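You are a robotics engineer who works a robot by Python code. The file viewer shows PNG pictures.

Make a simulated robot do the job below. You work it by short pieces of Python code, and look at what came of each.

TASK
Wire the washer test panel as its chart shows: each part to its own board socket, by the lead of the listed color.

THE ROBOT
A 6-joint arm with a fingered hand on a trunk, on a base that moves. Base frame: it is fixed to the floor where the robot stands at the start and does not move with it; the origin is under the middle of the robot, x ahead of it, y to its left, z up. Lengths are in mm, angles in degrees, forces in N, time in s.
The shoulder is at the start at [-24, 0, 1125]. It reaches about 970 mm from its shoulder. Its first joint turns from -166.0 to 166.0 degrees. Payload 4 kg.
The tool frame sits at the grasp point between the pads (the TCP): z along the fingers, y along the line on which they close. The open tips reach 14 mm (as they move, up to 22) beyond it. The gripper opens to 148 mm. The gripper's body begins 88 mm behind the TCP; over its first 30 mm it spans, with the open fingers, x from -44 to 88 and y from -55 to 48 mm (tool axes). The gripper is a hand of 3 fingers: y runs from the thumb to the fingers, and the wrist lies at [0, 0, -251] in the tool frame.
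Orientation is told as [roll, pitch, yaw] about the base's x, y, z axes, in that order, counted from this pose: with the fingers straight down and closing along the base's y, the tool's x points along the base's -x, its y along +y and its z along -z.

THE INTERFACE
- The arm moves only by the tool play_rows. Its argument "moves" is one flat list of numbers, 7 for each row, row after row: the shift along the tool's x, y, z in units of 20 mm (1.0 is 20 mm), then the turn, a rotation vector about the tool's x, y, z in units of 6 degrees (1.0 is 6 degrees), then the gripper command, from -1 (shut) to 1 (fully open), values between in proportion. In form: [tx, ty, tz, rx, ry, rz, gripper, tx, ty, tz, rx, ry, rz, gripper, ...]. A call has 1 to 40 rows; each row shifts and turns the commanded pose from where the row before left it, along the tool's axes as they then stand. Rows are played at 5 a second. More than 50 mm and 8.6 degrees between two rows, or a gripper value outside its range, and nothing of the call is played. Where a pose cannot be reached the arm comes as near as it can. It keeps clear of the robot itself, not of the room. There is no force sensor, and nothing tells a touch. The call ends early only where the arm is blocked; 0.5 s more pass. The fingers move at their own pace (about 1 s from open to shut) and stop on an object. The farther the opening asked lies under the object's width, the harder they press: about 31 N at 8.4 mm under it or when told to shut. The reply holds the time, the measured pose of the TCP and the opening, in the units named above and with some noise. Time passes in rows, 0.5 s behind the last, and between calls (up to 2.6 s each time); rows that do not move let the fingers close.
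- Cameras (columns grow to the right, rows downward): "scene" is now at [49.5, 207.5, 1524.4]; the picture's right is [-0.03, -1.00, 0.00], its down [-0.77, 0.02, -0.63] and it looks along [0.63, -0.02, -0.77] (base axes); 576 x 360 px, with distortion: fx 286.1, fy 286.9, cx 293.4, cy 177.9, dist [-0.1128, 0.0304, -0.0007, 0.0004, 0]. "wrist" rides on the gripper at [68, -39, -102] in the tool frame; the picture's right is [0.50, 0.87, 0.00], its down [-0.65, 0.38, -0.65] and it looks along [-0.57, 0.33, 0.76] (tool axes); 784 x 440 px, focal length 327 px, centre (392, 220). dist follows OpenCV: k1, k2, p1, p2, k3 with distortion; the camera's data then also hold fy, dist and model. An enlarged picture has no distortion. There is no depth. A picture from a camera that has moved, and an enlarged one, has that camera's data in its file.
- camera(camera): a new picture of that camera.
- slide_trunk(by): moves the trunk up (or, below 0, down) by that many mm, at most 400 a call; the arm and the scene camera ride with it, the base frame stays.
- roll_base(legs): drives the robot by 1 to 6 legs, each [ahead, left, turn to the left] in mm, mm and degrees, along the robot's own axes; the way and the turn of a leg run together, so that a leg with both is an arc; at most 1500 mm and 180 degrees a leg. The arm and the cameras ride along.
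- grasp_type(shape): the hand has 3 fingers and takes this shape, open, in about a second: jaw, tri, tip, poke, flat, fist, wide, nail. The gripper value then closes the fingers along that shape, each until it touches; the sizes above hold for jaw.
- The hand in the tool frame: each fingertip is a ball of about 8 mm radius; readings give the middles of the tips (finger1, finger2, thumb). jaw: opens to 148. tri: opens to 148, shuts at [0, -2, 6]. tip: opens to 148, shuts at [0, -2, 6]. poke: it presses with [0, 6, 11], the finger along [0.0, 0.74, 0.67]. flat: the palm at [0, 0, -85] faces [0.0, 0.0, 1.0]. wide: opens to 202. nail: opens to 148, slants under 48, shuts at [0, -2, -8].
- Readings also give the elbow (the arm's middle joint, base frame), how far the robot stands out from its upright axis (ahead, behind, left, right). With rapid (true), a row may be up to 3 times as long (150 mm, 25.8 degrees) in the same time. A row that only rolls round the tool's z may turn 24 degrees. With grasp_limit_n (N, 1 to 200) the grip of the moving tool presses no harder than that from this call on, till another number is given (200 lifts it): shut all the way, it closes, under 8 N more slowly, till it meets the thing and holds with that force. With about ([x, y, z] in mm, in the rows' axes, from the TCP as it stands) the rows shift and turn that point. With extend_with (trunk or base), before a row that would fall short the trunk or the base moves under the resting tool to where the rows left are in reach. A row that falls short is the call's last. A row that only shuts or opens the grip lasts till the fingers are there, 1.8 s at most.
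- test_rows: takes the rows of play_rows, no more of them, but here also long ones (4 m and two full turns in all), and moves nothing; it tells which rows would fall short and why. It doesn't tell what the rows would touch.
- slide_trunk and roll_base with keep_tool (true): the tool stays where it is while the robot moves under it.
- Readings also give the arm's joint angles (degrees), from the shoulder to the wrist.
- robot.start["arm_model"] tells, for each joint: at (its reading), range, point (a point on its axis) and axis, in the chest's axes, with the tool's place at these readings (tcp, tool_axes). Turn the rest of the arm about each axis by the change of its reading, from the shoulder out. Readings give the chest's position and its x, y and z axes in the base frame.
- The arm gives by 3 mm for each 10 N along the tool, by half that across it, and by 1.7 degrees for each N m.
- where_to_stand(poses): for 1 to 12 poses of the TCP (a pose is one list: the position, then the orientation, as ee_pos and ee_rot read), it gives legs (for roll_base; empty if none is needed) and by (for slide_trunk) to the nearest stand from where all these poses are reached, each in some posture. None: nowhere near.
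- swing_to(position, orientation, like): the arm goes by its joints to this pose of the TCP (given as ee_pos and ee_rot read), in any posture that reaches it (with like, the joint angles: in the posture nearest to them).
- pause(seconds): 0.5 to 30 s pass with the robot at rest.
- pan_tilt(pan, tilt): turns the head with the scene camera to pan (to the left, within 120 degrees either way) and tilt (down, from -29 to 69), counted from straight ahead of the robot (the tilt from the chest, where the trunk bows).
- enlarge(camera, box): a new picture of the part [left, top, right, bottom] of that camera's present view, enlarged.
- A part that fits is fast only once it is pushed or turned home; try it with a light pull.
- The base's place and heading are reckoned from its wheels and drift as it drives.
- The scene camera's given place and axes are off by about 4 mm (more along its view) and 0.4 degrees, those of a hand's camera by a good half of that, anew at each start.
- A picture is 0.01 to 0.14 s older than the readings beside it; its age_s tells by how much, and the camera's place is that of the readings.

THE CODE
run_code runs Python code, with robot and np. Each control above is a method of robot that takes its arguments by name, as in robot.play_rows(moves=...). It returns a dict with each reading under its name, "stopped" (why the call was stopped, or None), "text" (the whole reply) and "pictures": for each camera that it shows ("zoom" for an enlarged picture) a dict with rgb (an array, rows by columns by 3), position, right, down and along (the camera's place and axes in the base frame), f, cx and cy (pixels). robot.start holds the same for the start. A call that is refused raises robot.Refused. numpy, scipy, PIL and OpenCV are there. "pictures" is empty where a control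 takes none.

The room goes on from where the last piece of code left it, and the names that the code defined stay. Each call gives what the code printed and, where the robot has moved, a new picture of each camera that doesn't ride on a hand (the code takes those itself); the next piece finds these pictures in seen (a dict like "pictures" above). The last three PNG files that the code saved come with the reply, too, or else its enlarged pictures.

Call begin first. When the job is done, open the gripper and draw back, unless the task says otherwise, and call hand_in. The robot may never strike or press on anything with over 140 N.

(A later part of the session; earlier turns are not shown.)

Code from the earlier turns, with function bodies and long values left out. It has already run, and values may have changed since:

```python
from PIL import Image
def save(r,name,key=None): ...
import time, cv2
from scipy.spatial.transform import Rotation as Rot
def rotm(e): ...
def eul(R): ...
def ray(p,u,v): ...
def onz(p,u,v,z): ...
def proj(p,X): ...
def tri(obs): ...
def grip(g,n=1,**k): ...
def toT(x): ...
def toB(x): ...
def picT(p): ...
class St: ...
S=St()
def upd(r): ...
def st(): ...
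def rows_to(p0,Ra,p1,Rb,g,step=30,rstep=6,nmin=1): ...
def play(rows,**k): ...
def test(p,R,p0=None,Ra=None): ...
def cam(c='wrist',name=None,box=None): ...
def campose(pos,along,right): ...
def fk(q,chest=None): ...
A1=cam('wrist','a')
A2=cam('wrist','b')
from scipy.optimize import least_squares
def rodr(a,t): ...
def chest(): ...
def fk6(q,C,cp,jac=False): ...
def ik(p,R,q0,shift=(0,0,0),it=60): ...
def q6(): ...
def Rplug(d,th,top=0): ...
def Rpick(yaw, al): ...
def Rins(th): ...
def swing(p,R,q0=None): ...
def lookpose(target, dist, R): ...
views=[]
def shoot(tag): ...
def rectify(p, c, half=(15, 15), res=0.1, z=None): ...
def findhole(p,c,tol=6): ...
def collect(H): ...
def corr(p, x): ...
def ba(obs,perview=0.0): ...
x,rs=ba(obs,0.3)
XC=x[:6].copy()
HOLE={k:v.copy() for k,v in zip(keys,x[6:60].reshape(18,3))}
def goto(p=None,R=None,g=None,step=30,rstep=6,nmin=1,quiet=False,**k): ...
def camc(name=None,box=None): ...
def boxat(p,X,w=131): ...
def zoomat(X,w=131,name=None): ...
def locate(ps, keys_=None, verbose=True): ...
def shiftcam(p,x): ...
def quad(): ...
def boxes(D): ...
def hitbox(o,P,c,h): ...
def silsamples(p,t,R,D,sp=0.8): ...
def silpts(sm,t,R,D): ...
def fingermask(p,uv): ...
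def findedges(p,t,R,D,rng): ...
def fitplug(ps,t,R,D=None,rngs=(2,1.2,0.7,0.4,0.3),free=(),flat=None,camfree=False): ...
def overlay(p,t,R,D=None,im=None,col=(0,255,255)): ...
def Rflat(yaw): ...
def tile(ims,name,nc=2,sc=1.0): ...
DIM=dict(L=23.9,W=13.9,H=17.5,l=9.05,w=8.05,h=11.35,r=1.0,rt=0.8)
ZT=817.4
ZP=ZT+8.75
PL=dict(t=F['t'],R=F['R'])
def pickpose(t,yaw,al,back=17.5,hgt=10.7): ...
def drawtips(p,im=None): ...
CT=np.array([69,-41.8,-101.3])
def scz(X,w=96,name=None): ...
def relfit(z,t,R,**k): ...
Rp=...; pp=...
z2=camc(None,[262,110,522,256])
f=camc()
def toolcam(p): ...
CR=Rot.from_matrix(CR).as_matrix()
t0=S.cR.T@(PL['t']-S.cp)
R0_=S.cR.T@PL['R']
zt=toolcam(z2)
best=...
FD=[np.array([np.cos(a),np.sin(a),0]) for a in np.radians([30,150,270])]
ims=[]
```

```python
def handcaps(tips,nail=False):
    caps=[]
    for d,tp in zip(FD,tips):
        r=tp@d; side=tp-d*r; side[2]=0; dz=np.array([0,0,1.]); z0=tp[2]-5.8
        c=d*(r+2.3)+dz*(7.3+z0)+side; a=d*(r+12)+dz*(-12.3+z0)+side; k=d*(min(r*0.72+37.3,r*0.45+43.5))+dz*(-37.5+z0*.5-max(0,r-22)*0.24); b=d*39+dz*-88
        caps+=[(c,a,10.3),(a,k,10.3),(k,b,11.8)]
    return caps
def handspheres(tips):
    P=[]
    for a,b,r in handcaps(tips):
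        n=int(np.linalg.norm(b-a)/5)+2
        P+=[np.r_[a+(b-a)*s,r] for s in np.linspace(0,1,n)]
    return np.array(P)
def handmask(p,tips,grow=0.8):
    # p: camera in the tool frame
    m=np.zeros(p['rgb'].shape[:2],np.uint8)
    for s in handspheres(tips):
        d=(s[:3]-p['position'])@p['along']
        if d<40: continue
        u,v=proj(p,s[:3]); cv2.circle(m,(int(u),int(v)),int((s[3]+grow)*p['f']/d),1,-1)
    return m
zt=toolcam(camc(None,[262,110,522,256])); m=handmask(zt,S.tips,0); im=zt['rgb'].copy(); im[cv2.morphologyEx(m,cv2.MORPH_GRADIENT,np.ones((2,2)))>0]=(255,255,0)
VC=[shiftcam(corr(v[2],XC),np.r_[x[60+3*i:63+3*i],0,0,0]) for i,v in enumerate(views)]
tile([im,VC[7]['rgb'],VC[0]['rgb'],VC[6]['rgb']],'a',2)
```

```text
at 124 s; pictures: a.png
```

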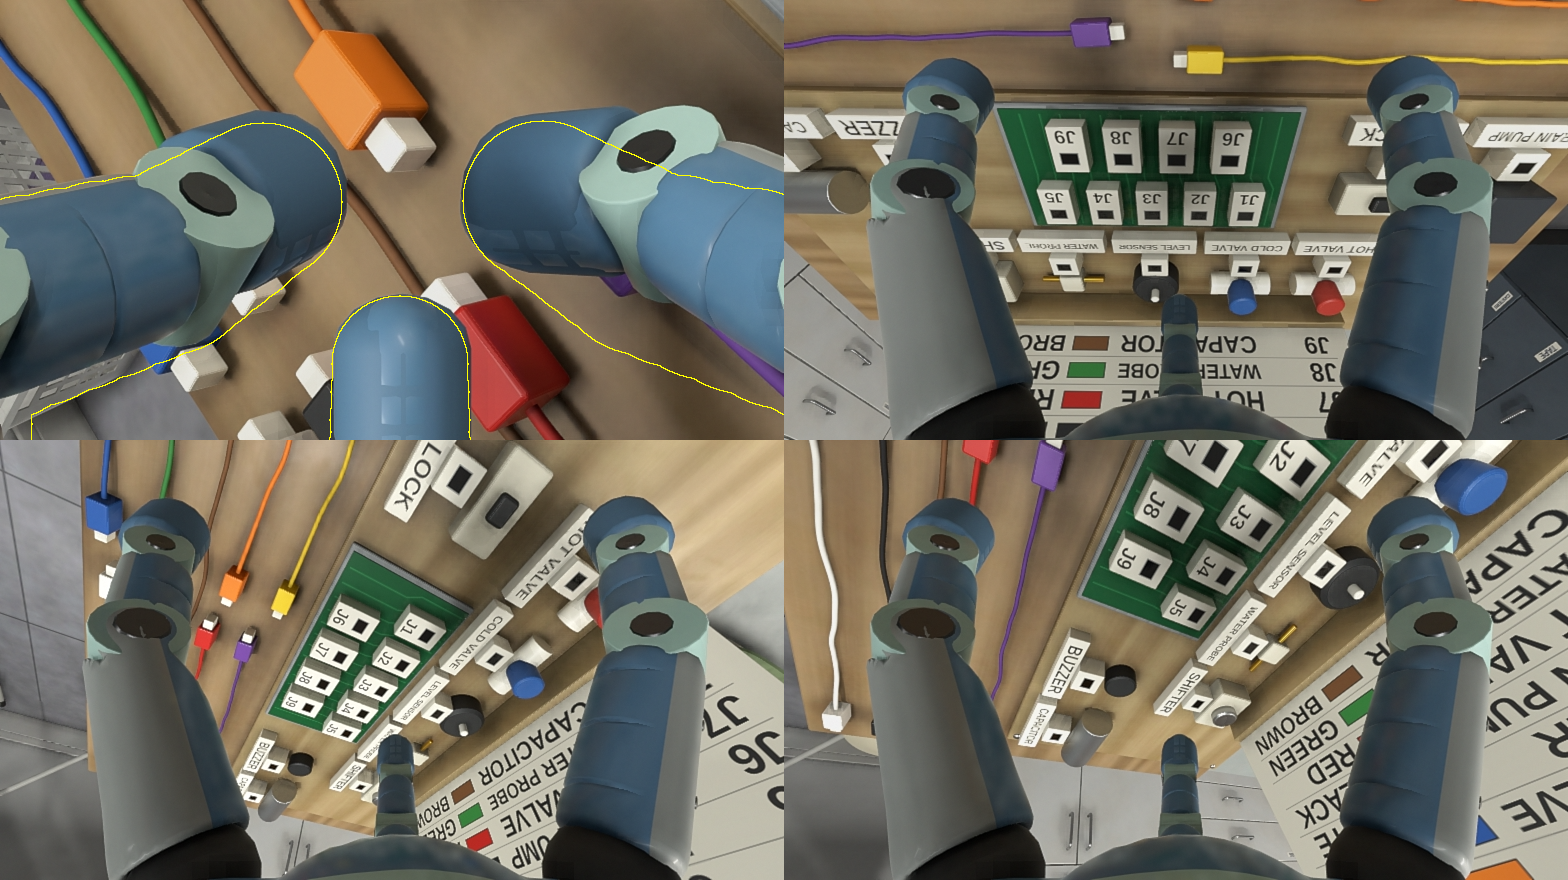

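```python
print('blue knob',tri([(VC[7],458,301),(VC[0],528,241),(VC[6],689,50)]))
print('nub',tri([(VC[7],371,296),(VC[0],463,292),(VC[6],572,153)]))
print('shifter top',tri([(VC[0],363,364),(VC[6],440,277),(A1,590,8)]))
print('buzzer top',tri([(VC[0],301,324),(VC[6],338,241)]))
print('board FL',tri([(VC[7],522,107),(VC[0],355,103)]),'board FR',tri([(VC[7],209,103),(VC[0],268,274),(VC[6],294,159)]))
print('label level',tri([(VC[7],412,255),(VC[6],558,70)]),tri([(VC[7],327,254),(VC[6],489,157)]))
print('lid top',tri([(VC[0],502,71),(A2,241,205)]))
print('motor',tri([(VC[1],2*(611-392),2*70),(VC[10],2*(566-392),2*(758-660))]))
for z in (831,845): print('rail',z,onz(A2,232,57,z),onz(A2,654,59,z),'panel',onz(VC[7],300,93,z))
print('chart J9',tri([(A2,245,12),(VC[7],519,347)]),'chart red',tri([(VC[7],297,400),(VC[6],640,277)]), 'brown',tri([(A2,524,14),(VC[7],306,343),(VC[6],558,246)]))
```

```text
blue knob (array([764.94,  46.98, 861.76]), [0.6, 0.5, 0.4])
nub (array([759.03, -43.83, 861.32]), [0.7, 0.7, 0.1])
shifter top (array([ 730.13, -203.46,  885.66]), [10.3, 5.7, 9.9])
buzzer top (array([ 637.26, -228.54,  839.24]), [0.8, 0.8])
board FL (array([571.37,  73.52, 831.5 ]), [0.5, 0.5]) board FR (array([ 569.13, -156.59,  831.82]), [2.2, 1.3, 1.3])
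label level (array([678.52,  -4.92, 878.12]), [0.1, 0.1]) (array([712.22, -84.52, 843.72]), [1.7, 1.7])
lid top (array([644.09, 148.2 , 852.99]), [0.2, 0.2])
motor (array([661.65, 240.02, 833.72]), [3.3, 3.3])
rail 831 [798.97 167.72 831.  ] [ 795.33 -269.49  831.  ] panel [560.71 -87.24 831.  ]
rail 845 [791.92 160.78 845.  ] [ 788.43 -258.35  845.  ] panel [555.81 -83.29 845.  ]
chart J9 (array([807.32, 119.88, 891.47]), [6.4, 6.4]) chart red (array([ 195.69,   70.3 , 1182.95]), [15.1, 15.1]) brown (array([ 806.92, -113.8 ,  887.53]), [0.9, 1.1, 1.2])
at 124 s; pictures: none, as the robot has not moved
```

```python
WB=[((380,862),(-410,365),(700,ZT),'table'),((559,850),(-372,300),(ZT,828),'panel'),((569,692),(-158,74),(828,831.7),'board'),
    ((690,712),(-265,180),(828,845),'labels'),((572,594),(105,287),(828,845),'labelsL'),((566,588),(-370,-185),(828,845),'labelsR'),
    ((745,780),(110,165),(828,862),'hot'),((744,778),(20,75),(828,862),'cold'),((738,782),(-66,-22),(828,862),'level'),((745,770),(-165,-100),(828,850),'water'),((738,780),(-255,-195),(828,865),'shift'),
    ((625,662),(110,186),(828,853),'lid'),((625,675),(205,280),(828,865),'drain'),((620,652),(-246,-214),(828,845),'buzz'),((618,655),(-375,-300),(828,862),'cap'),((790,830),(-270,165),(828,850),'rail')]
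for k,c in HOLE.items():
    WB.append(((c[0]-(26 if k[0]=='J' else 12),c[0]+12),(c[1]-13,c[1]+13),(828,851.5),k))
EXTRA={}
def bodyspheres():
    P=[[0,0,z,46] for z in (-112,-135)]+[[0,0,z,48] for z in (-170,-210,-251)]+[[d[0]*36,d[1]*36,-100,17] for d in FD]+[[CT[0]+6,CT[1]-4,-110,24],[50,-30,-125,18]]
    return np.array(P,float)
def tipsfor(r,z=5.8): return np.array([d*r+[0,0,z] for d in FD])
def clear(p,R,tips,top=3,skip=()):
    sp=np.vstack([handspheres(tips),bodyspheres()]); X=sp[:,:3]@R.T+p; out=[]
    for bx,by,bz,nm in WB+list(EXTRA.values()):
        if nm in skip: continue
        lo=np.array([bx[0],by[0],bz[0]]); hi=np.array([bx[1],by[1],bz[1]])
        d=np.linalg.norm(np.maximum(np.maximum(lo-X,X-hi),0),axis=1)-sp[:,3]; i=d.argmin(); out.append((round(float(d[i]),1),nm,int(sp[i,2])))
    d=(807+(X[:,2]-888)*0.264-X[:,0])*0.967-sp[:,3]; d[X[:,2]>1230]=999; out.append((round(float(d.min()),1),'chart',int(sp[d.argmin(),2])))
    return sorted(out)[:top]
def fingermask(p,P):
    if p.get('mask') is None: return np.zeros(len(P),bool)
    # hidden if a hand sphere lies on the ray in front of (or about level with) the point
    sp=p['mask']; o=p['position']; d=P-o; L=np.linalg.norm(d,axis=1); d/=L[:,None]
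    c=sp[:,:3]-o; al=d@c.T; pe=np.sqrt(np.maximum((c**2).sum(1)[None]-al**2,0))
    return ((pe<sp[:,3][None]+1.5)&(al<L[:,None]+2)).any(1)
def inhand(p):
    q=toolcam(p); q['mask']=handspheres(p['tips']); return q
def multifit(ps,t,R,dt=2.0,dr=3,n=14,seed=0,**k):
    rg=np.random.default_rng(seed); out=[]
    for i in range(n):
        t1=t+(rg.normal(size=3)*dt if i else 0); R1=Rot.from_rotvec(rg.normal(size=3)*np.array(dr)*(i>0),degrees=True).as_matrix()@R
        try: out.append(fitplug(ps,t1,R1,rngs=(2,1,0.5,0.3),**k))
        except Exception as e: pass
    out.sort(key=lambda F:-F['inl']); return out[0]
t0=z2['cR'].T@(PL['t']-z2['cp']); R0_=z2['cR'].T@PL['R']; zt=inhand(z2)
tt=time.time(); best=multifit([zt],t0,R0_); print(time.time()-tt)
print(t0,best['t'],best['inl'],best['tot'],S.cR@(best['t']-t0),Rot.from_matrix(best['R']@R0_.T).as_rotvec(degrees=True))
tile([overlay(zt,best['t'],best['R'])],'a',1)
for h in (17,14,12): print(clear(*pickpose(PL['t'],92,48,hgt=h),tipsfor(22)))
```

```text
3.4895427227020264
[ 0.    0.13 21.33] [ 0.2  -0.18 25.82] 94 144 [ 0.07  3.55 -2.76] [ 0.74 -0.1   0.39]
[(-1.3, 'J9', -37), (1.7, 'panel', -4), (2.9, 'table', 7)]
[(-1.3, 'J9', -37), (-0.3, 'panel', -8), (-0.1, 'table', 7)]
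[(-2.1, 'table', 7), (-1.6, 'panel', -8), (-1.3, 'J9', -37)]
at 124 s; pictures: a.png
```

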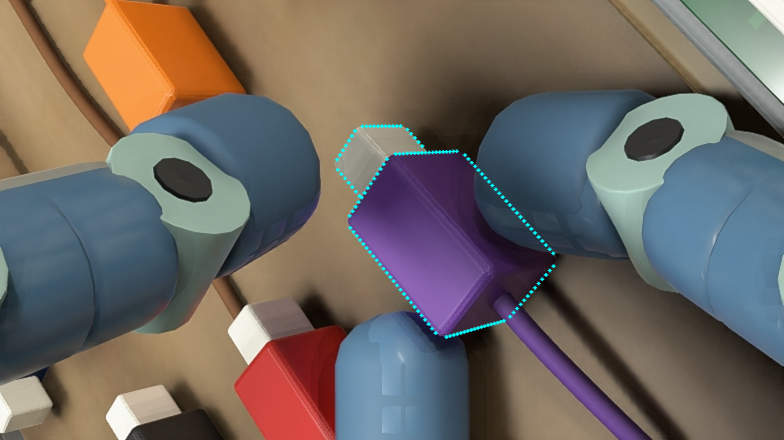

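```python
for al in (40,45,50,55):
    for dy in (0,-5,-10):
        for back in (17.5,):
            pp,Rp=pickpose(PL['t'],92+dy,al,hgt=14.5,back=back)
            print(al,dy,clear(pp,Rp,tipsfor(20.5)))
```

```text
40 0 [(-2.7, 'J9', -37), (1.1, 'table', 7), (2.5, 'panel', -4)]
40 -5 [(1.1, 'table', 7), (3.6, 'J9', -37), (4.5, 'panel', -4)]
40 -10 [(1.1, 'table', 7), (6.8, 'panel', -4), (9.9, 'J9', -37)]
45 0 [(-1.7, 'J9', -37), (1.0, 'table', 7), (1.9, 'panel', -4)]
45 -5 [(1.0, 'table', 7), (4.0, 'panel', -8), (4.7, 'J9', -37)]
45 -10 [(1.0, 'table', 7), (6.4, 'panel', -8), (8.9, 'board', -37)]
50 0 [(-0.6, 'J9', -37), (1.0, 'panel', -8), (1.0, 'table', 7)]
50 -5 [(1.0, 'table', 7), (2.8, 'panel', -15), (3.3, 'board', -37)]
50 -10 [(1.0, 'table', 7), (4.8, 'panel', -19), (5.7, 'board', -37)]
55 0 [(-1.1, 'board', -37), (-0.7, 'panel', -15), (0.3, 'J9', -37)]
55 -5 [(-0.4, 'board', -37), (0.7, 'panel', -19), (1.0, 'table', 7)]
55 -10 [(1.0, 'table', 7), (2.5, 'panel', -26), (2.7, 'board', -37)]
at 124 s; pictures: none, as the robot has not moved
```

```python
def cmdcam(p,mask=True):
    q=dict(p); q.pop('sm',None); q['position']=p['cp']+p['cR']@CT; q['right'],q['down'],q['along']=(p['cR']@CR).T
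    sp=handspheres(p['tips']); sp[:,:3]=sp[:,:3]@p['cR'].T+p['cp']; q['mask']=sp if mask else None; return q
def wz(X,w=200):
    # enlarged wrist picture round the point X (commanded coordinates)
    p=dict(position=S.cp+S.cR@CT,f=326.7,cx=392,cy=220); p['right'],p['down'],p['along']=(S.cR@CR).T
    return cmdcam(camc(None,boxat(p,X,w)))
def yawof(R): return np.degrees(np.arctan2(R[1,0],R[0,0]))
def seeplug(t,R,w=200,dt=2.0,n=10,dr=(0.5,0.5,3)):
    z=wz(t-R[:,0]*8,w); F=multifit([z],t,R,dt=dt,dr=dr,n=n)
    print('plug',F['t'],'d',F['t']-t,'rpy',Rot.from_matrix(F['R']).as_euler('xyz',degrees=True),F['inl'],F['tot'])
    F['im']=overlay(z,F['t'],F['R']); return F
pp,Rp=pickpose(PL['t'],87,45,hgt=14.5)
goto(pp-Rp[:,2]*30+[0,0,10],Rp,g=-0.64); goto(pp-Rp[:,2]*22,Rp,step=10); print(S.tips.ravel())
F1=seeplug(PL['t'],PL['R'],dt=2.5)
pp,Rp=pickpose(F1['t'],87,45,hgt=14.5); pp[2]+=F1['t'][2]-ZP
goto(pp-Rp[:,2]*6,Rp,step=8); F2=seeplug(F1['t'],F1['R'],dt=1); print(S.tips.ravel(),S.log[-1])
tile([F1['im'],F2['im']],'a',2,0.7)
```

```text
[ 18.4  10.8   5.7 -19.2   9.5   5.9  -0.1 -21.1   5.8]
plug [522.78 -60.07 824.91] d [-0.44  3.55 -1.26] rpy [-0.7  -0.22 91.73] 103 142
plug [522.63 -60.58 826.02] d [-0.15 -0.52  1.11] rpy [-0.32 -0.36 91.4 ] 102 144
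[ 18.4  10.8   5.7 -18.    9.7   6.4  -0.1 -21.1   5.8] (array([ 0.77, -0.29,  0.55]), array([-0.22, -0.39,  0.3 ]))
at 127 s; pictures: scene, a.png
```

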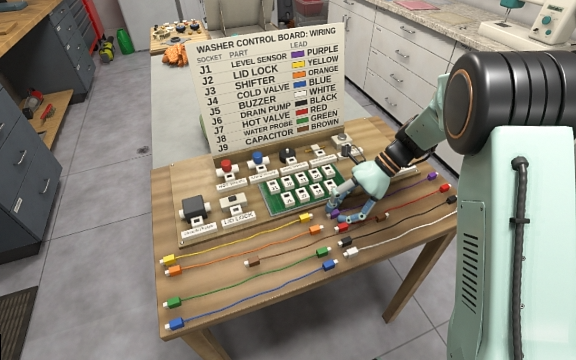

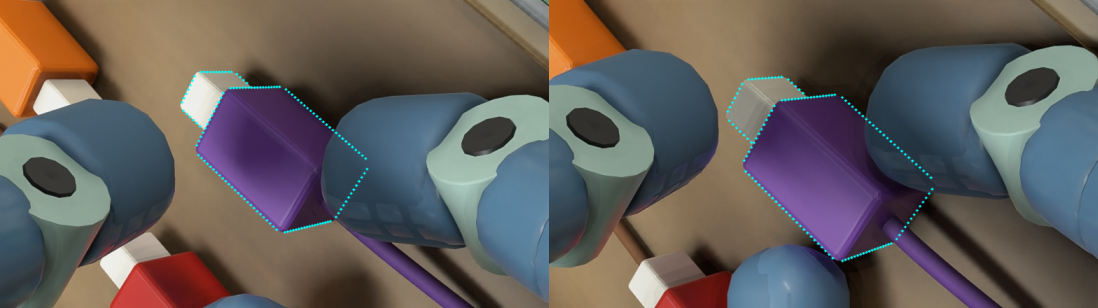

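```python
pp,Rp=pickpose(F2['t'],87,45,hgt=14.0); pp[2]+=F2['t'][2]-ZP
goto(pp,Rp,step=4); print(S.tips.ravel(),S.log[-1])
goto(g=-1,grasp_limit_n=10); print(S.w,S.tips.ravel(),S.log[-1]); 
F3=seeplug(F2['t'],F2['R'],dt=1,dr=(3,3,3)); s1=scz(S.cp,96)
goto(S.cp+[0,0,25],step=6); print(S.w,S.tips.ravel())
z=wz(S.cp+S.cR@[0,0,14]); s2=scz(S.cp,96)
tile([F3['im'],s1['rgb'],z['rgb'],s2['rgb']],'a',2,0.8)
```

```text
[ 18.4  10.8   5.7 -18.    9.7   6.4  -0.1 -21.1   5.8] (array([ 0.35,  0.03, -0.42]), array([-0.22, -0.39,  0.3 ]))
11.8 [ 13.6   7.2   4.6 -12.1   6.3   5.4   0.1  -8.7   5. ] (array([ 0.13, -0.03, -0.22]), array([-0.22, -0.39,  0.2 ]))
plug [522.47 -59.84 824.83] d [-0.16  0.74 -1.2 ] rpy [ 1.18  2.3  88.11] 54 144
8.8 [ 14.2   6.4   4.6 -10.4   5.4   5.1   0.1  -7.2   4. ]
at 130 s; pictures: scene, a.png
```

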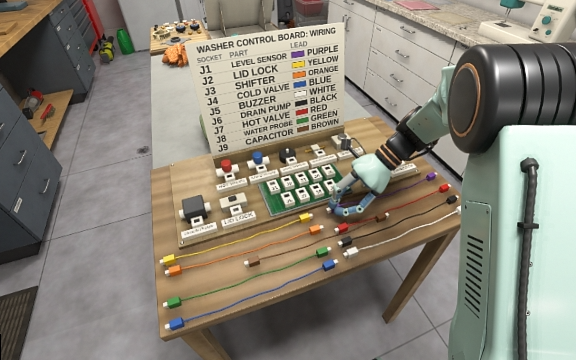

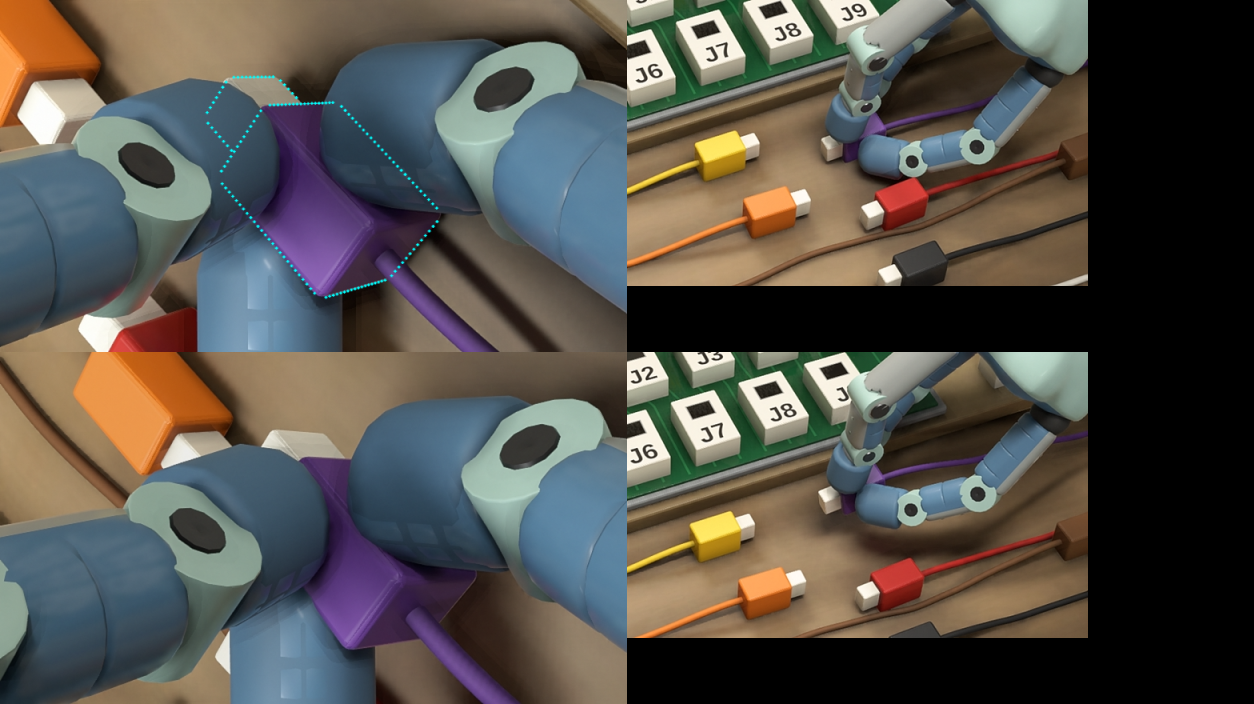

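```python
def findhole2(p,c,tol=8):
    im,ok,xs,ys=rectify(p,c,(18,19),0.1)
    if not ok[70:-70,70:-70].all(): return None
    g=im.astype(float).mean(2); hi=np.percentile(g[60:-60,60:-60],85); lo=np.percentile(g[60:-60,60:-60],5)
    if hi-lo<50: return None
    m=(g<lo+0.5*(hi-lo)).astype(np.uint8)
    n,lab,stt,cen=cv2.connectedComponentsWithStats(m); best=None
    for i in range(1,n):
        x_,y_,w,h,a=stt[i]
        if 115<w<152 and 75<h<118 and a>0.84*w*h:
            P=np.array([c[0]+18-(cen[i][1]+.5)*.1,c[1]+19-(cen[i][0]+.5)*.1,c[2]])
            if np.linalg.norm(P-c)<tol: best=(P,w*.1,h*.1,a*.01)
    return best
f=cam('scene'); ob=[]
for k,c in HOLE.items():
    u,v=proj(f,c); l=int(u-48);t_=int(v-30); p=cam('scene',None,[l,t_,l+96,t_+60]); b=findhole2(p,c,10)
    if b is not None: ob.append((k,p,proj(p,b[0]))); print(k,b[0]-c,end='; ')
def res(x):
    out=[]
    for k,p,uv in ob: out+=list((proj(corr(p,x),HOLE[k])-uv)/p['f']*np.linalg.norm(HOLE[k]-p['position'])/0.08)
    return np.r_[out,x[:3]/4,x[3:]/0.4]
s=least_squares(res,np.zeros(6),loss='soft_l1'); XS=s.x; print('\n',XS,np.std(s.fun[:-6])*0.08,f['position'])
SCAM=corr(f,XS)
def sz(X,w=96):
    f=cam('scene'); u,v=proj(corr(f,XS),X); h=w*360/576
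    l=int(np.clip(u-w/2,0,576-w)); t=int(np.clip(v-h/2,0,360-h)); p=corr(cam('scene',None,[l,t,l+w,int(round(t+h))]),XS)
    sp=handspheres(S.tips); sp[:,:3]=sp[:,:3]@S.cR.T+S.cp; p['mask']=sp; return p
z=wz(S.cp+S.cR@[0,0,14])
Rg=Rot.from_rotvec(-S.cR[:,0]*12,degrees=True).as_matrix()@Rflat(87)
G=multifit([z],F3['t']+[0,0,23],Rg,dt=1.5,dr=(6,4,4),n=25)
def show(G,tag=''):
    t=S.cR.T@(G['t']-S.cp); R=S.cR.T@G['R']; print(tag,'inhand t',t,'axis',R[:,0],'theta',round(np.degrees(np.arccos(R[2,0])),1),'thin',R[:,1],G['inl'],G['tot']); return t,R
show(G); s2=sz(G['t'])
def crop(im,p,X,h=110,sc=2):
    u,v=proj(p,X); u=int(np.clip(u,h,im.shape[1]-h)); v=int(np.clip(v,h,im.shape[0]-h)); return cv2.resize(im[v-h:v+h,u-h:u+h],None,fx=sc,fy=sc,interpolation=cv2.INTER_CUBIC)
def up(p,X,h=110,sc=2):
    u,v=proj(p,X); H_,W_=p['rgb'].shape[:2]; u=int(np.clip(u,h,W_-h)); v=int(np.clip(v,h,H_-h)); q=dict(p); q.pop('sm',None)
    q['rgb']=cv2.resize(p['rgb'][v-h:v+h,u-h:u+h],None,fx=sc,fy=sc,interpolation=cv2.INTER_CUBIC); q['f']=p['f']*sc; q['cx']=(p['cx']-(u-h))*sc; q['cy']=(p['cy']-(v-h))*sc
    if 'fy' in q: q['fy']=p['fy']*sc
    return q
s2u=up(s2,G['t'],73,3)
tile([overlay(z,G['t'],G['R']),overlay(s2u,G['t'],G['R'])],'a',2)
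```

```text
numpy/_core/_methods.py:222: RuntimeWarning: Degrees of freedom <= 0 for slice
  ret = _var(a, axis=axis, dtype=dtype, out=out, ddof=ddof,
numpy/_core/_methods.py:180: RuntimeWarning: invalid value encountered in divide
  arrmean = um.true_divide(arrmean, div, out=arrmean,
numpy/_core/_methods.py:214: RuntimeWarning: invalid value encountered in scalar divide
  ret = ret.dtype.type(ret / rcount)

 [0. 0. 0. 0. 0. 0.] nan [ 151.58  179.86 1393.8 ]
 inhand t [-0.27  1.13 24.71] axis [-0.   -0.61  0.79] theta 37.7 thin [-1.   -0.01 -0.01] 39 143
at 130 s; pictures: a.png
```

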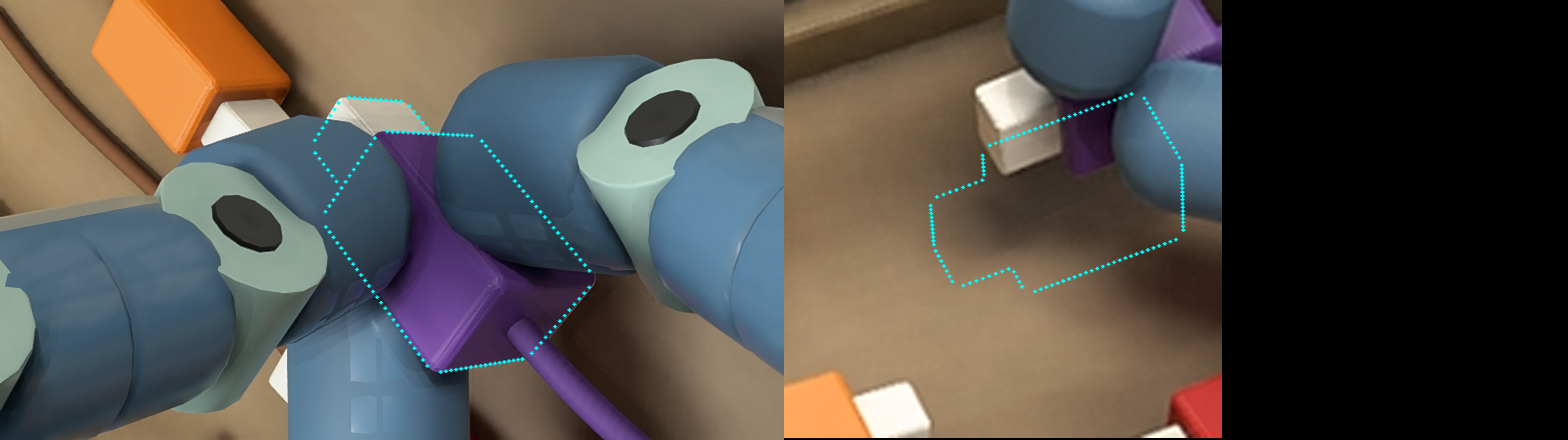

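```python
ims=[]
for k in ('J6','J1','lid','hot','drain','cap'):
    c=HOLE[k];u,v=proj(f,c); l=int(u-48);t_=int(v-30); p=cam('scene',None,[l,t_,l+96,t_+60]); im=rectify(p,c,(30,30),0.3)[0]; cv2.drawMarker(im,(100,100),(255,0,0)); ims.append(im)
tile(ims,'a',6); print({k:v for k,v in p.items() if k not in('rgb','tips','tR')})
```

```text
{'position': array([ 151.58,  179.86, 1393.8 ]), 'right': array([-0.37, -0.93,  0.  ]), 'down': array([-0.64,  0.26, -0.72]), 'along': array([ 0.67, -0.27, -0.69]), 'f': 1634.1, 'cx': -318.8, 'cy': 243.2, 'age_s': 0.024, 'tp': array([522.38, -76.27, 865.5 ])}
at 130 s; pictures: a.png
```

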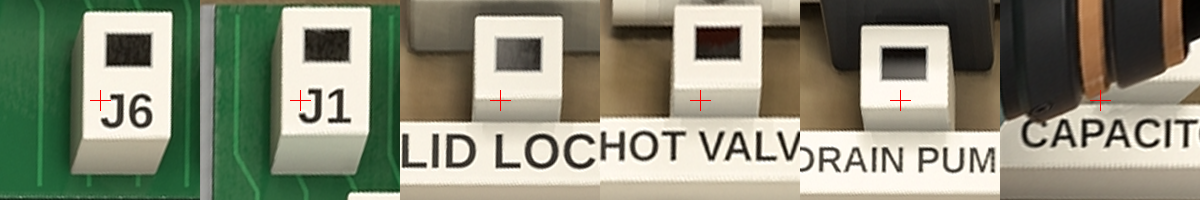

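```python
ob=[]
for k,c in HOLE.items():
    u,v=proj(f,c); l=int(u-48);t_=int(v-30); p=cam('scene',None,[l,t_,l+96,t_+60]); b=findhole2(p,c+[16,-8,0],9)
    if b is not None: ob.append((k,p,proj(p,b[0]))); print(k,(b[0]-c)[:2],end='; ')
def res(x):
    out=[]
    for k,p,uv in ob: out+=list((proj(corr(p,x),HOLE[k])-uv)/p['f']*np.linalg.norm(HOLE[k]-p['position'])/0.1)
    return np.r_[out,x[:3]/6,x[3:]/0.6]
s=least_squares(res,np.zeros(6),loss='soft_l1'); XS=s.x; print('\n',XS,np.std(s.fun[:-6])*0.1, s.fun[:-6]*.1)
s2=sz(G['t']); s2u=up(s2,G['t'],73,3)
tile([overlay(s2u,G['t'],G['R'])],'a',1)
```

```text
J1 [16.37 -8.1 ]; J2 [17.01 -9.17]; J3 [ 17.42 -10.27]; J4 [ 18.06 -11.48]; J5 [ 18.39 -12.67]; J6 [14.96 -8.61]; J7 [15.53 -9.71]; J8 [ 15.94 -10.75]; J9 [ 16.36 -11.89]; hot [17.05 -5.4 ]; cold [18.37 -7.72]; level [ 19.79 -10.32]; water [ 20.94 -13.15]; lid [13.6  -5.69]; drain [11.   -1.17]; 
 [-0.9   5.37  4.74 -0.61 -0.12  0.41] 0.5811602589118272 [-0.07  0.03 -0.01  0.09 -0.01  0.01  0.03  0.08  0.02 -0.06 -0.01 -0.01  0.    0.05  0.06 -0.02  0.09 -0.08  0.01 -0.05 -0.06 -0.02 -0.03  0.06 -0.03 -0.04
 -0.15  0.13  2.52 -1.92]
at 130 s; pictures: a.png
```

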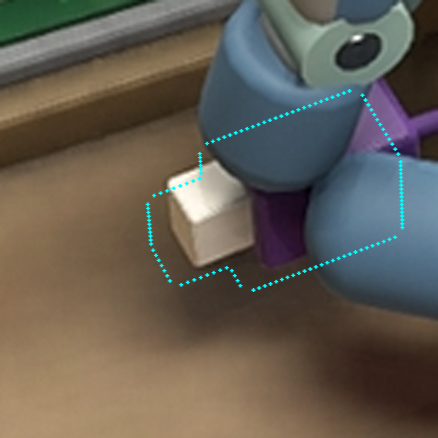

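```python
k,p,uv=ob[-1]; HOLE['drain']=onz(corr(p,XS),*uv,851.45); print(k,HOLE['drain'])
ims=[]
for lim in (20,35):
    goto(g=-1,grasp_limit_n=lim,nmin=4); print(S.w,S.tips.ravel())
    z=wz(S.cp+S.cR@[0,0,14]); G=multifit([z],G['t'],G['R'],dt=1.0,dr=(5,3,3),n=14); show(G); ims.append(overlay(z,G['t'],G['R']))
tile(ims,'a',2,0.7)
```

```text
drain [610.92 243.77 851.45]
8.5 [ 13.6   5.7   5.2 -11.4   3.9   4.6   0.4  -4.2   4.4]
 inhand t [-0.14  1.85 24.05] axis [-0.   -0.58  0.81] theta 35.4 thin [-1.   -0.01 -0.01] 39 143
8.8 [ 13.6   5.7   5.2 -10.3   3.6   4.9  -0.2  -4.1   3.4]
 inhand t [-0.21  2.39 23.75] axis [-0.   -0.58  0.81] theta 35.7 thin [-1.   -0.01 -0.01] 35 143
at 132 s; pictures: scene, a.png
```

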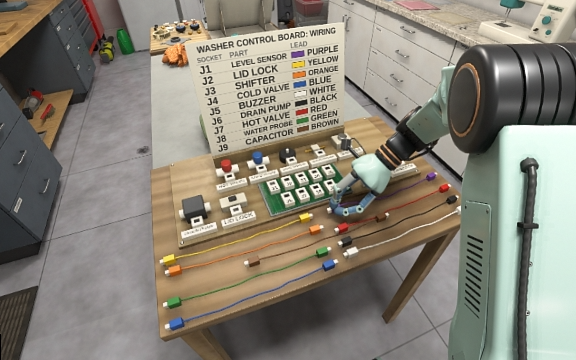

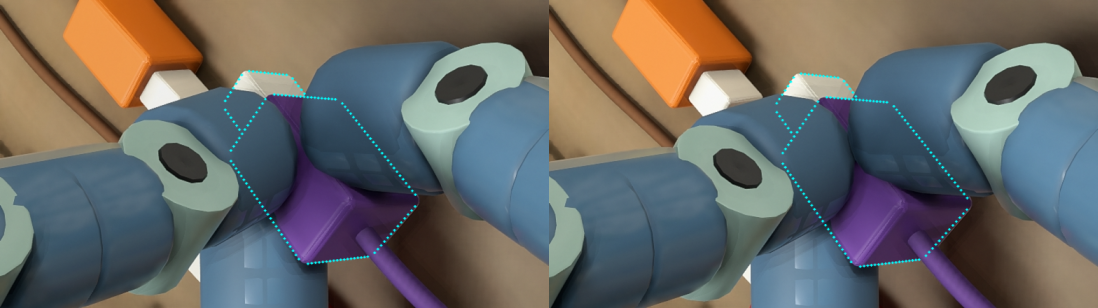

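```python
tin,Rin=show(G)
R=Rpick(84,50); Rw=R@Rin; corners=np.array([[a,b,c] for a in (0,-24) for b in (-7,7) for c in (-8.75,8.75)])
zmin=((corners@Rin.T+tin)@R.T)[:,2].min(); p=np.array([522.5,-60,0])-R@tin; p[2]=ZT-1-zmin
print(p,clear(p,R,S.tips))
goto(p+[0,0,10],R,grasp_limit_n=10); goto(p,R,step=3); goto(g=-0.64); print(S.tips.ravel())
goto(S.cp-S.cR[:,2]*8+[0,0,2])
F1=seeplug(np.array([522.5,-60,ZP-1]),Rflat(84),dt=2)
ims=[F1['im']]
for h in (13,11,9,7):
    pp,Rp=pickpose(F1['t'],84,48,hgt=h); pp[2]+=F1['t'][2]-ZP
    goto(pp,Rp,step=4); print(h,S.tips.ravel(),S.log[-1],clear(pp,Rp,S.tips)); F2=seeplug(F1['t'],F1['R'],dt=1,n=6)
ims.append(F2['im']); ims.append(sz(S.cp)['rgb'])
tile(ims,'a',3,0.65)
```

```text
inhand t [-0.21  2.39 23.75] axis [-0.   -0.58  0.81] theta 35.7 thin [-1.   -0.01 -0.01] 35 143
[520.97 -76.59 842.35] [(5.1, 'table', 6), (8.4, 'board', -37), (8.6, 'panel', -37)]
[ 19.   11.3   6.1 -18.6  11.3   5.5   0.2 -20.3   6.2]
plug [522.84 -59.14 825.87] d [0.34 0.86 0.72] rpy [ 0.01 -0.49 84.89] 94 143
13 [ 18.1  10.5   6.7 -17.6   9.9   6.    0.2 -20.3   6.2] (array([ 0.83, -1.36,  0.04]), array([-0.22, -0.18, -0.  ])) [(-1.6, 'table', 8), (2.6, 'panel', -18), (4.0, 'board', -37)]
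plug [523.12 -59.37 826.09] d [ 0.28 -0.23  0.22] rpy [-0.25 -0.2  84.87] 94 143
11 [ 17.9  10.5   4.4 -18.2   9.2   5.9   0.2 -20.3   6.2] (array([ 0.28, -0.78,  1.64]), array([-0.22, -0.18, -0.  ])) [(-2.1, 'table', 7), (2.2, 'panel', -24), (3.0, 'board', -38)]
plug [523.17 -59.08 824.9 ] d [ 0.33  0.07 -0.97] rpy [-0.31 -0.14 84.91] 92 143
dev [ 0.23 -2.19  2.84] [-0.22 -0.18 -0.  ]
9 [ 18.    8.6   5.6 -17.9   8.2   3.6   0.2 -20.3   6.2] (array([ 0.23, -2.19,  2.84]), array([-0.22, -0.18, -0.  ])) [(-3.4, 'table', 7), (0.7, 'panel', -23), (1.5, 'board', -37)]
plug [523.28 -58.29 823.98] d [ 0.44  0.85 -1.89] rpy [-0.25 -0.17 84.93] 90 143
dev [ 0.52 -2.2   4.64] [-0.23 -0.28 -0.  ]
7 [ 18.    8.6   5.6 -17.9   8.2   3.6   0.2 -20.3   6.2] (array([ 0.52, -2.2 ,  4.64]), array([-0.23, -0.28, -0.  ])) [(-5.4, 'table', 7), (-0.9, 'panel', -23), (-0.0, 'board', -37)]
plug [523.   -58.29 822.16] d [ 0.15  0.86 -3.71] rpy [-0.22 -0.16 84.94] 90 143
at 139 s; pictures: scene, a.png
```

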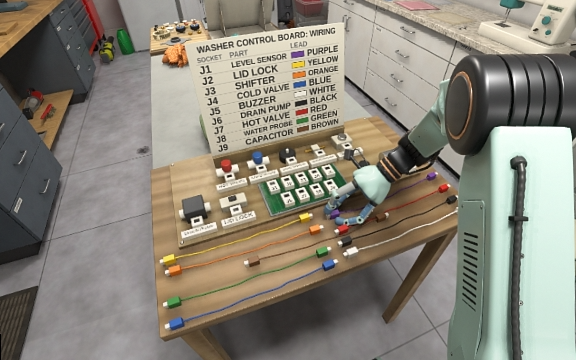

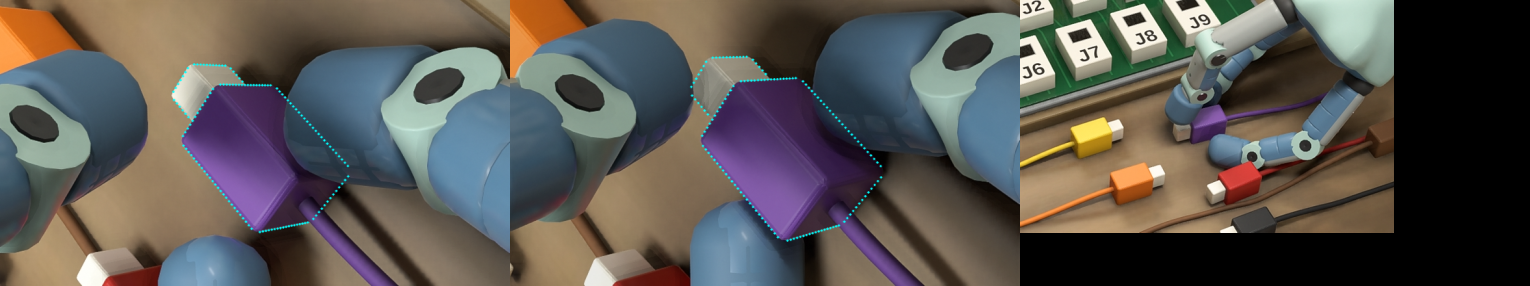

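```python
goto(g=-1,grasp_limit_n=12); print(S.w,S.tips.ravel(),S.log[-1])
z=wz(S.cp+S.cR@[0,0,14]); ims=[z['rgb']]
goto(S.cp+[0,0,32],step=5); print(S.w,S.tips.ravel())
z=wz(S.cp+S.cR@[0,0,14])
def Rhand(th): 
    a=np.array([0,-np.sin(np.radians(th)),np.cos(np.radians(th))]); b=np.array([-1.,0,0]); return np.stack([a,b,np.cross(a,b)],1)
def fithand(z,ths=(0,10,20,30,40),n=5,pin=np.array([0,7,5.])):
    out=[]
    for th in ths:
        R=Rhand(th); t=pin+R[:,0]*17-R[:,2]*2*np.sign(-R[1,2])
        out.append(multifit([z],S.cp+S.cR@t,S.cR@R,dt=1.5,dr=(4,3,3),n=n,seed=th))
    return max(out,key=lambda F:F['inl'])
G=fithand(z); show(G); s2=sz(G['t'])
tile(ims+[overlay(z,G['t'],G['R']),up(s2,G['t'],110,2)['rgb']],'a',3,0.65)
```

```text
dev [0.98 0.82 2.34] [ 0.08 -0.21  0.1 ]
13.1 [ 12.4   4.9   4.6 -12.1   5.3   5.    0.6 -13.9   5.6] (array([0.98, 0.82, 2.34]), array([ 0.08, -0.21,  0.1 ]))
12.6 [ 12.4   4.9   4.6 -12.1   5.3   5.   -0.6 -11.2   5.2]
 inhand t [-1.03 -0.34 20.39] axis [-0.01 -0.52  0.85] theta 31.5 thin [-1.    0.01 -0.01] 49 141
at 142 s; pictures: scene, a.png
```

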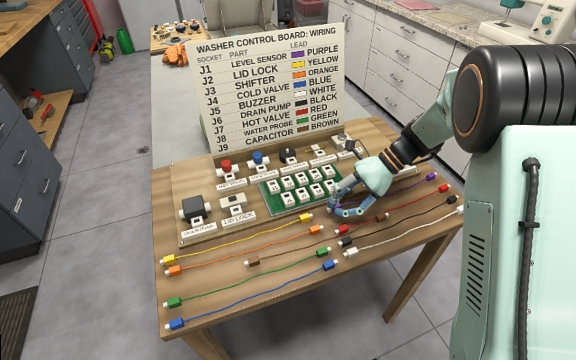

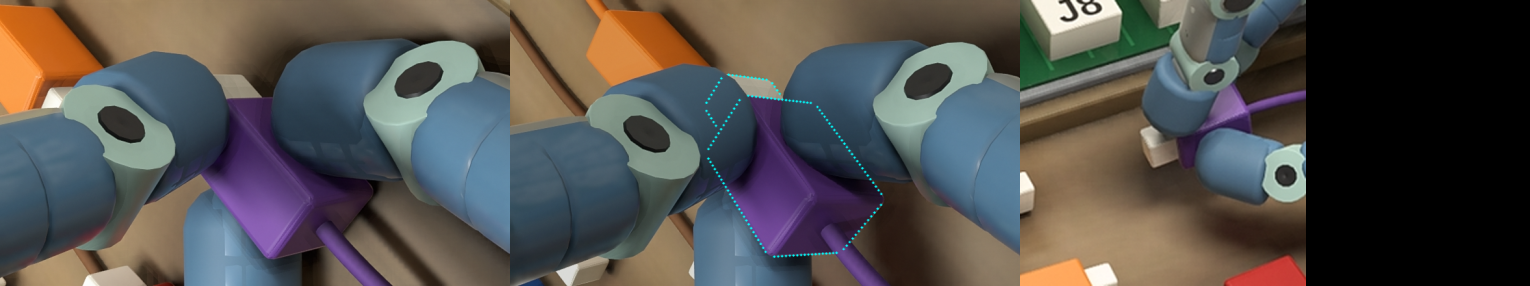

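```python
ims=[]
for lim in (25,200,4,25):
    goto(g=-1,grasp_limit_n=lim,nmin=6); print(lim,S.w,S.tips.ravel())
    z=wz(S.cp+S.cR@[0,0,14]); G=multifit([z],G['t'],G['R'],dt=1.0,dr=(5,3,3),n=10); show(G); ims.append(overlay(z,G['t'],G['R']))
tile(ims[1::2],'a',2,0.65)
```

```text
25 12.6 [ 12.4   4.9   4.6 -12.1   5.3   5.    0.   -9.    4.4]
 inhand t [-0.78  0.77 19.89] axis [-0.01 -0.51  0.86] theta 30.7 thin [-1.    0.03  0.  ] 42 142
200 12.6 [ 10.9   4.6   3.8 -12.1   5.3   5.   -0.1  -7.5   3.1]
 inhand t [-1.35  1.24 20.49] axis [ 0.02 -0.53  0.85] theta 32.2 thin [-1.   -0.03  0.  ] 34 143
4 14.0 [ 13.3   5.6   5.2 -12.9   6.    6.1  -0.6 -12.4   4.3]
 inhand t [-0.77  0.71 20.61] axis [-0.01 -0.53  0.85] theta 32.0 thin [-1.    0.03 -0.  ] 53 142
25 12.6 [ 12.3   3.4   5.6 -13.2   3.8   4.3  -0.2  -7.7   2.2]
 inhand t [-0.54  1.42 19.58] axis [-0.01 -0.47  0.88] theta 28.3 thin [-1.    0.02 -0.  ] 37 141
at 148 s; pictures: scene, a.png
```

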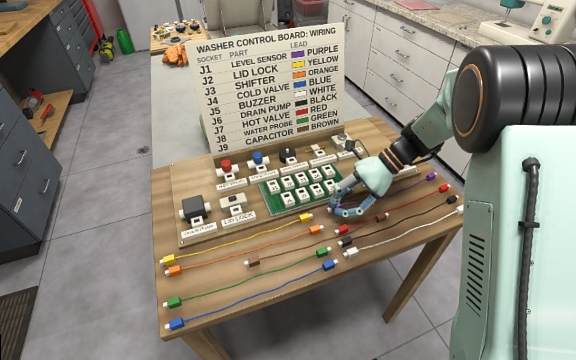

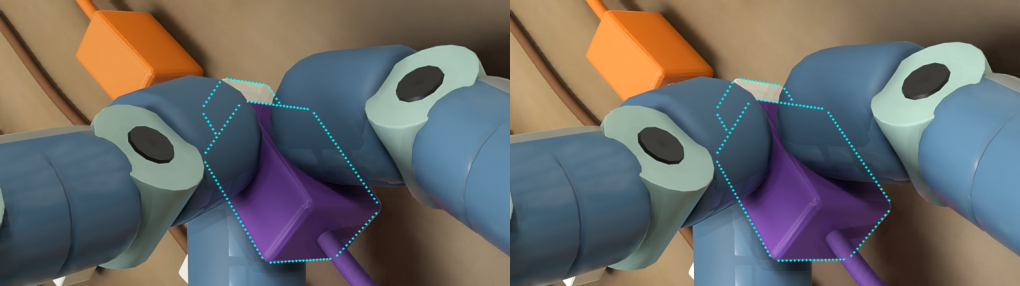

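```python
goto(g=-1,grasp_limit_n=14,nmin=3)
def pathclear(p1,R1,p0=None,Ra=None,tips=None,n=8,skip=()):
    p0=S.cp if p0 is None else p0; Ra=S.cR if Ra is None else Ra; rv=Rot.from_matrix(Ra.T@R1).as_rotvec(); q=q6(); w=[]; qs=[]
    for s in np.linspace(0,1,n+1)[1:]:
        p=p0+(np.array(p1)-p0)*s; R=Ra@Rot.from_rotvec(rv*s).as_matrix(); w.append(clear(p,R,S.tips if tips is None else tips,1,skip)[0]); q,e=ik(p,R,q); qs.append(np.r_[q,e])
    qs=np.array(qs); return min(w),'minj5',round(np.abs(qs[:,4]).min()),'err',round(qs[:,6].max()),'qend',np.round(qs[-1,:6])
p1=np.array([520,175,S.cp[2]+8]); R1=Rpick(88,48); print(pathclear(p1,R1))
goto(p1,R1,step=12)
z=wz(S.cp+S.cR@[0,0,14]); G=fithand(z,(25,32)); show(G)
cam('scene','a',[150,130,470,330]);
```

```text
((19.0, 'J9', -37), 'minj5', 58, 'err', 0, 'qend', array([  2.,  18., 112.,  62.,  58.,  46.]))
 inhand t [-1.01  2.79 20.96] axis [-0.01 -0.46  0.89] theta 27.2 thin [-1.    0.03  0.01] 40 141
at 153 s; pictures: scene, a.png
```

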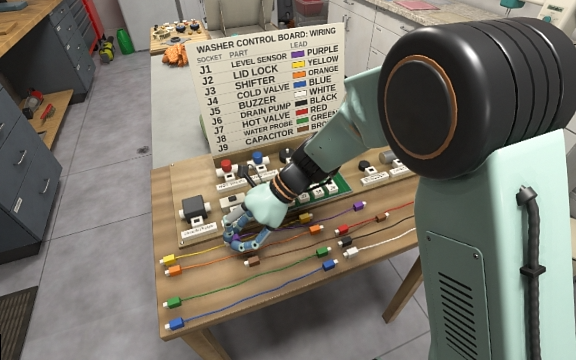

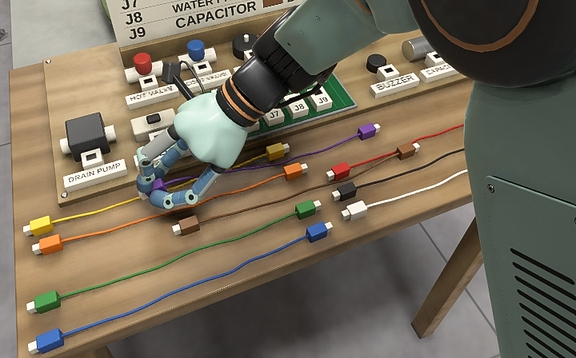

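```python
PY=-0.89
def Rsock(side):
    # side +1: thumb toward +y (camera far side); -1: thumb toward -y (camera near side)
    a=np.array([0,0,-1.]); b=-side*Rflat(PY)[:,0]; return np.stack([a,b,np.cross(a,b)],1)
def inspose(k,side,tin,Rin,h):
    # h: height of the tongue's tip over the socket top
    R=Rsock(side)@Rin.T; return HOLE[k]+[0,0,h+DIM['l']]-R@tin,R
tin,Rin=show(G)
p2,R2=inspose('J1',1,tin,Rin,35); print(clear(*inspose('J1',1,tin,Rin,-9),S.tips,5))
p1=np.array([560,100,930.]); R1=Rpick(89,15)
print(pathclear(p1,R1)); print(pathclear(p2,R2,p1,R1))
goto(p1,R1,step=15,rstep=5); goto(p2,R2,step=15,rstep=5); upd(robot.pause(seconds=0.5))
z=wz(S.cp+S.cR@[0,0,14]); G=multifit([z],S.cp+S.cR@tin,S.cR@Rin,dt=1.0,dr=(3,3,3),n=10); show(G)
xs=locate(quad()); f=camc()
tile([overlay(z,G['t'],G['R']),f['rgb']],'a',2,0.8); Image.fromarray(sz(G['t'],160)['rgb']).save('b.png')
```

```text
inhand t [-1.01  2.79 20.96] axis [-0.01 -0.46  0.89] theta 27.2 thin [-1.    0.03  0.01] 40 141
[(1.0, 'J1', 3), (16.7, 'labels', 6), (18.9, 'board', 3), (19.6, 'lid', -39), (22.2, 'J2', 6)]
((32.2, 'labelsL', 6), 'minj5', 56, 'err', 0, 'qend', array([-4., 13., 96., 16., 60., 87.]))
((43.5, 'J1', 3), 'minj5', 61, 'err', 0, 'qend', array([-16.,  35.,  64., -30.,  80., 116.]))
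 inhand t [-0.07  2.24 19.37] axis [-0.03 -0.44  0.9 ] theta 26.0 thin [-1.    0.03 -0.02] 38 141
locate ['J1', 'J2', 'level', 'lid'] [-0.44  0.94 -1.35  0.18 -0.06 -0.17] 0.014
at 158 s; pictures: scene, a.png, b.png
```

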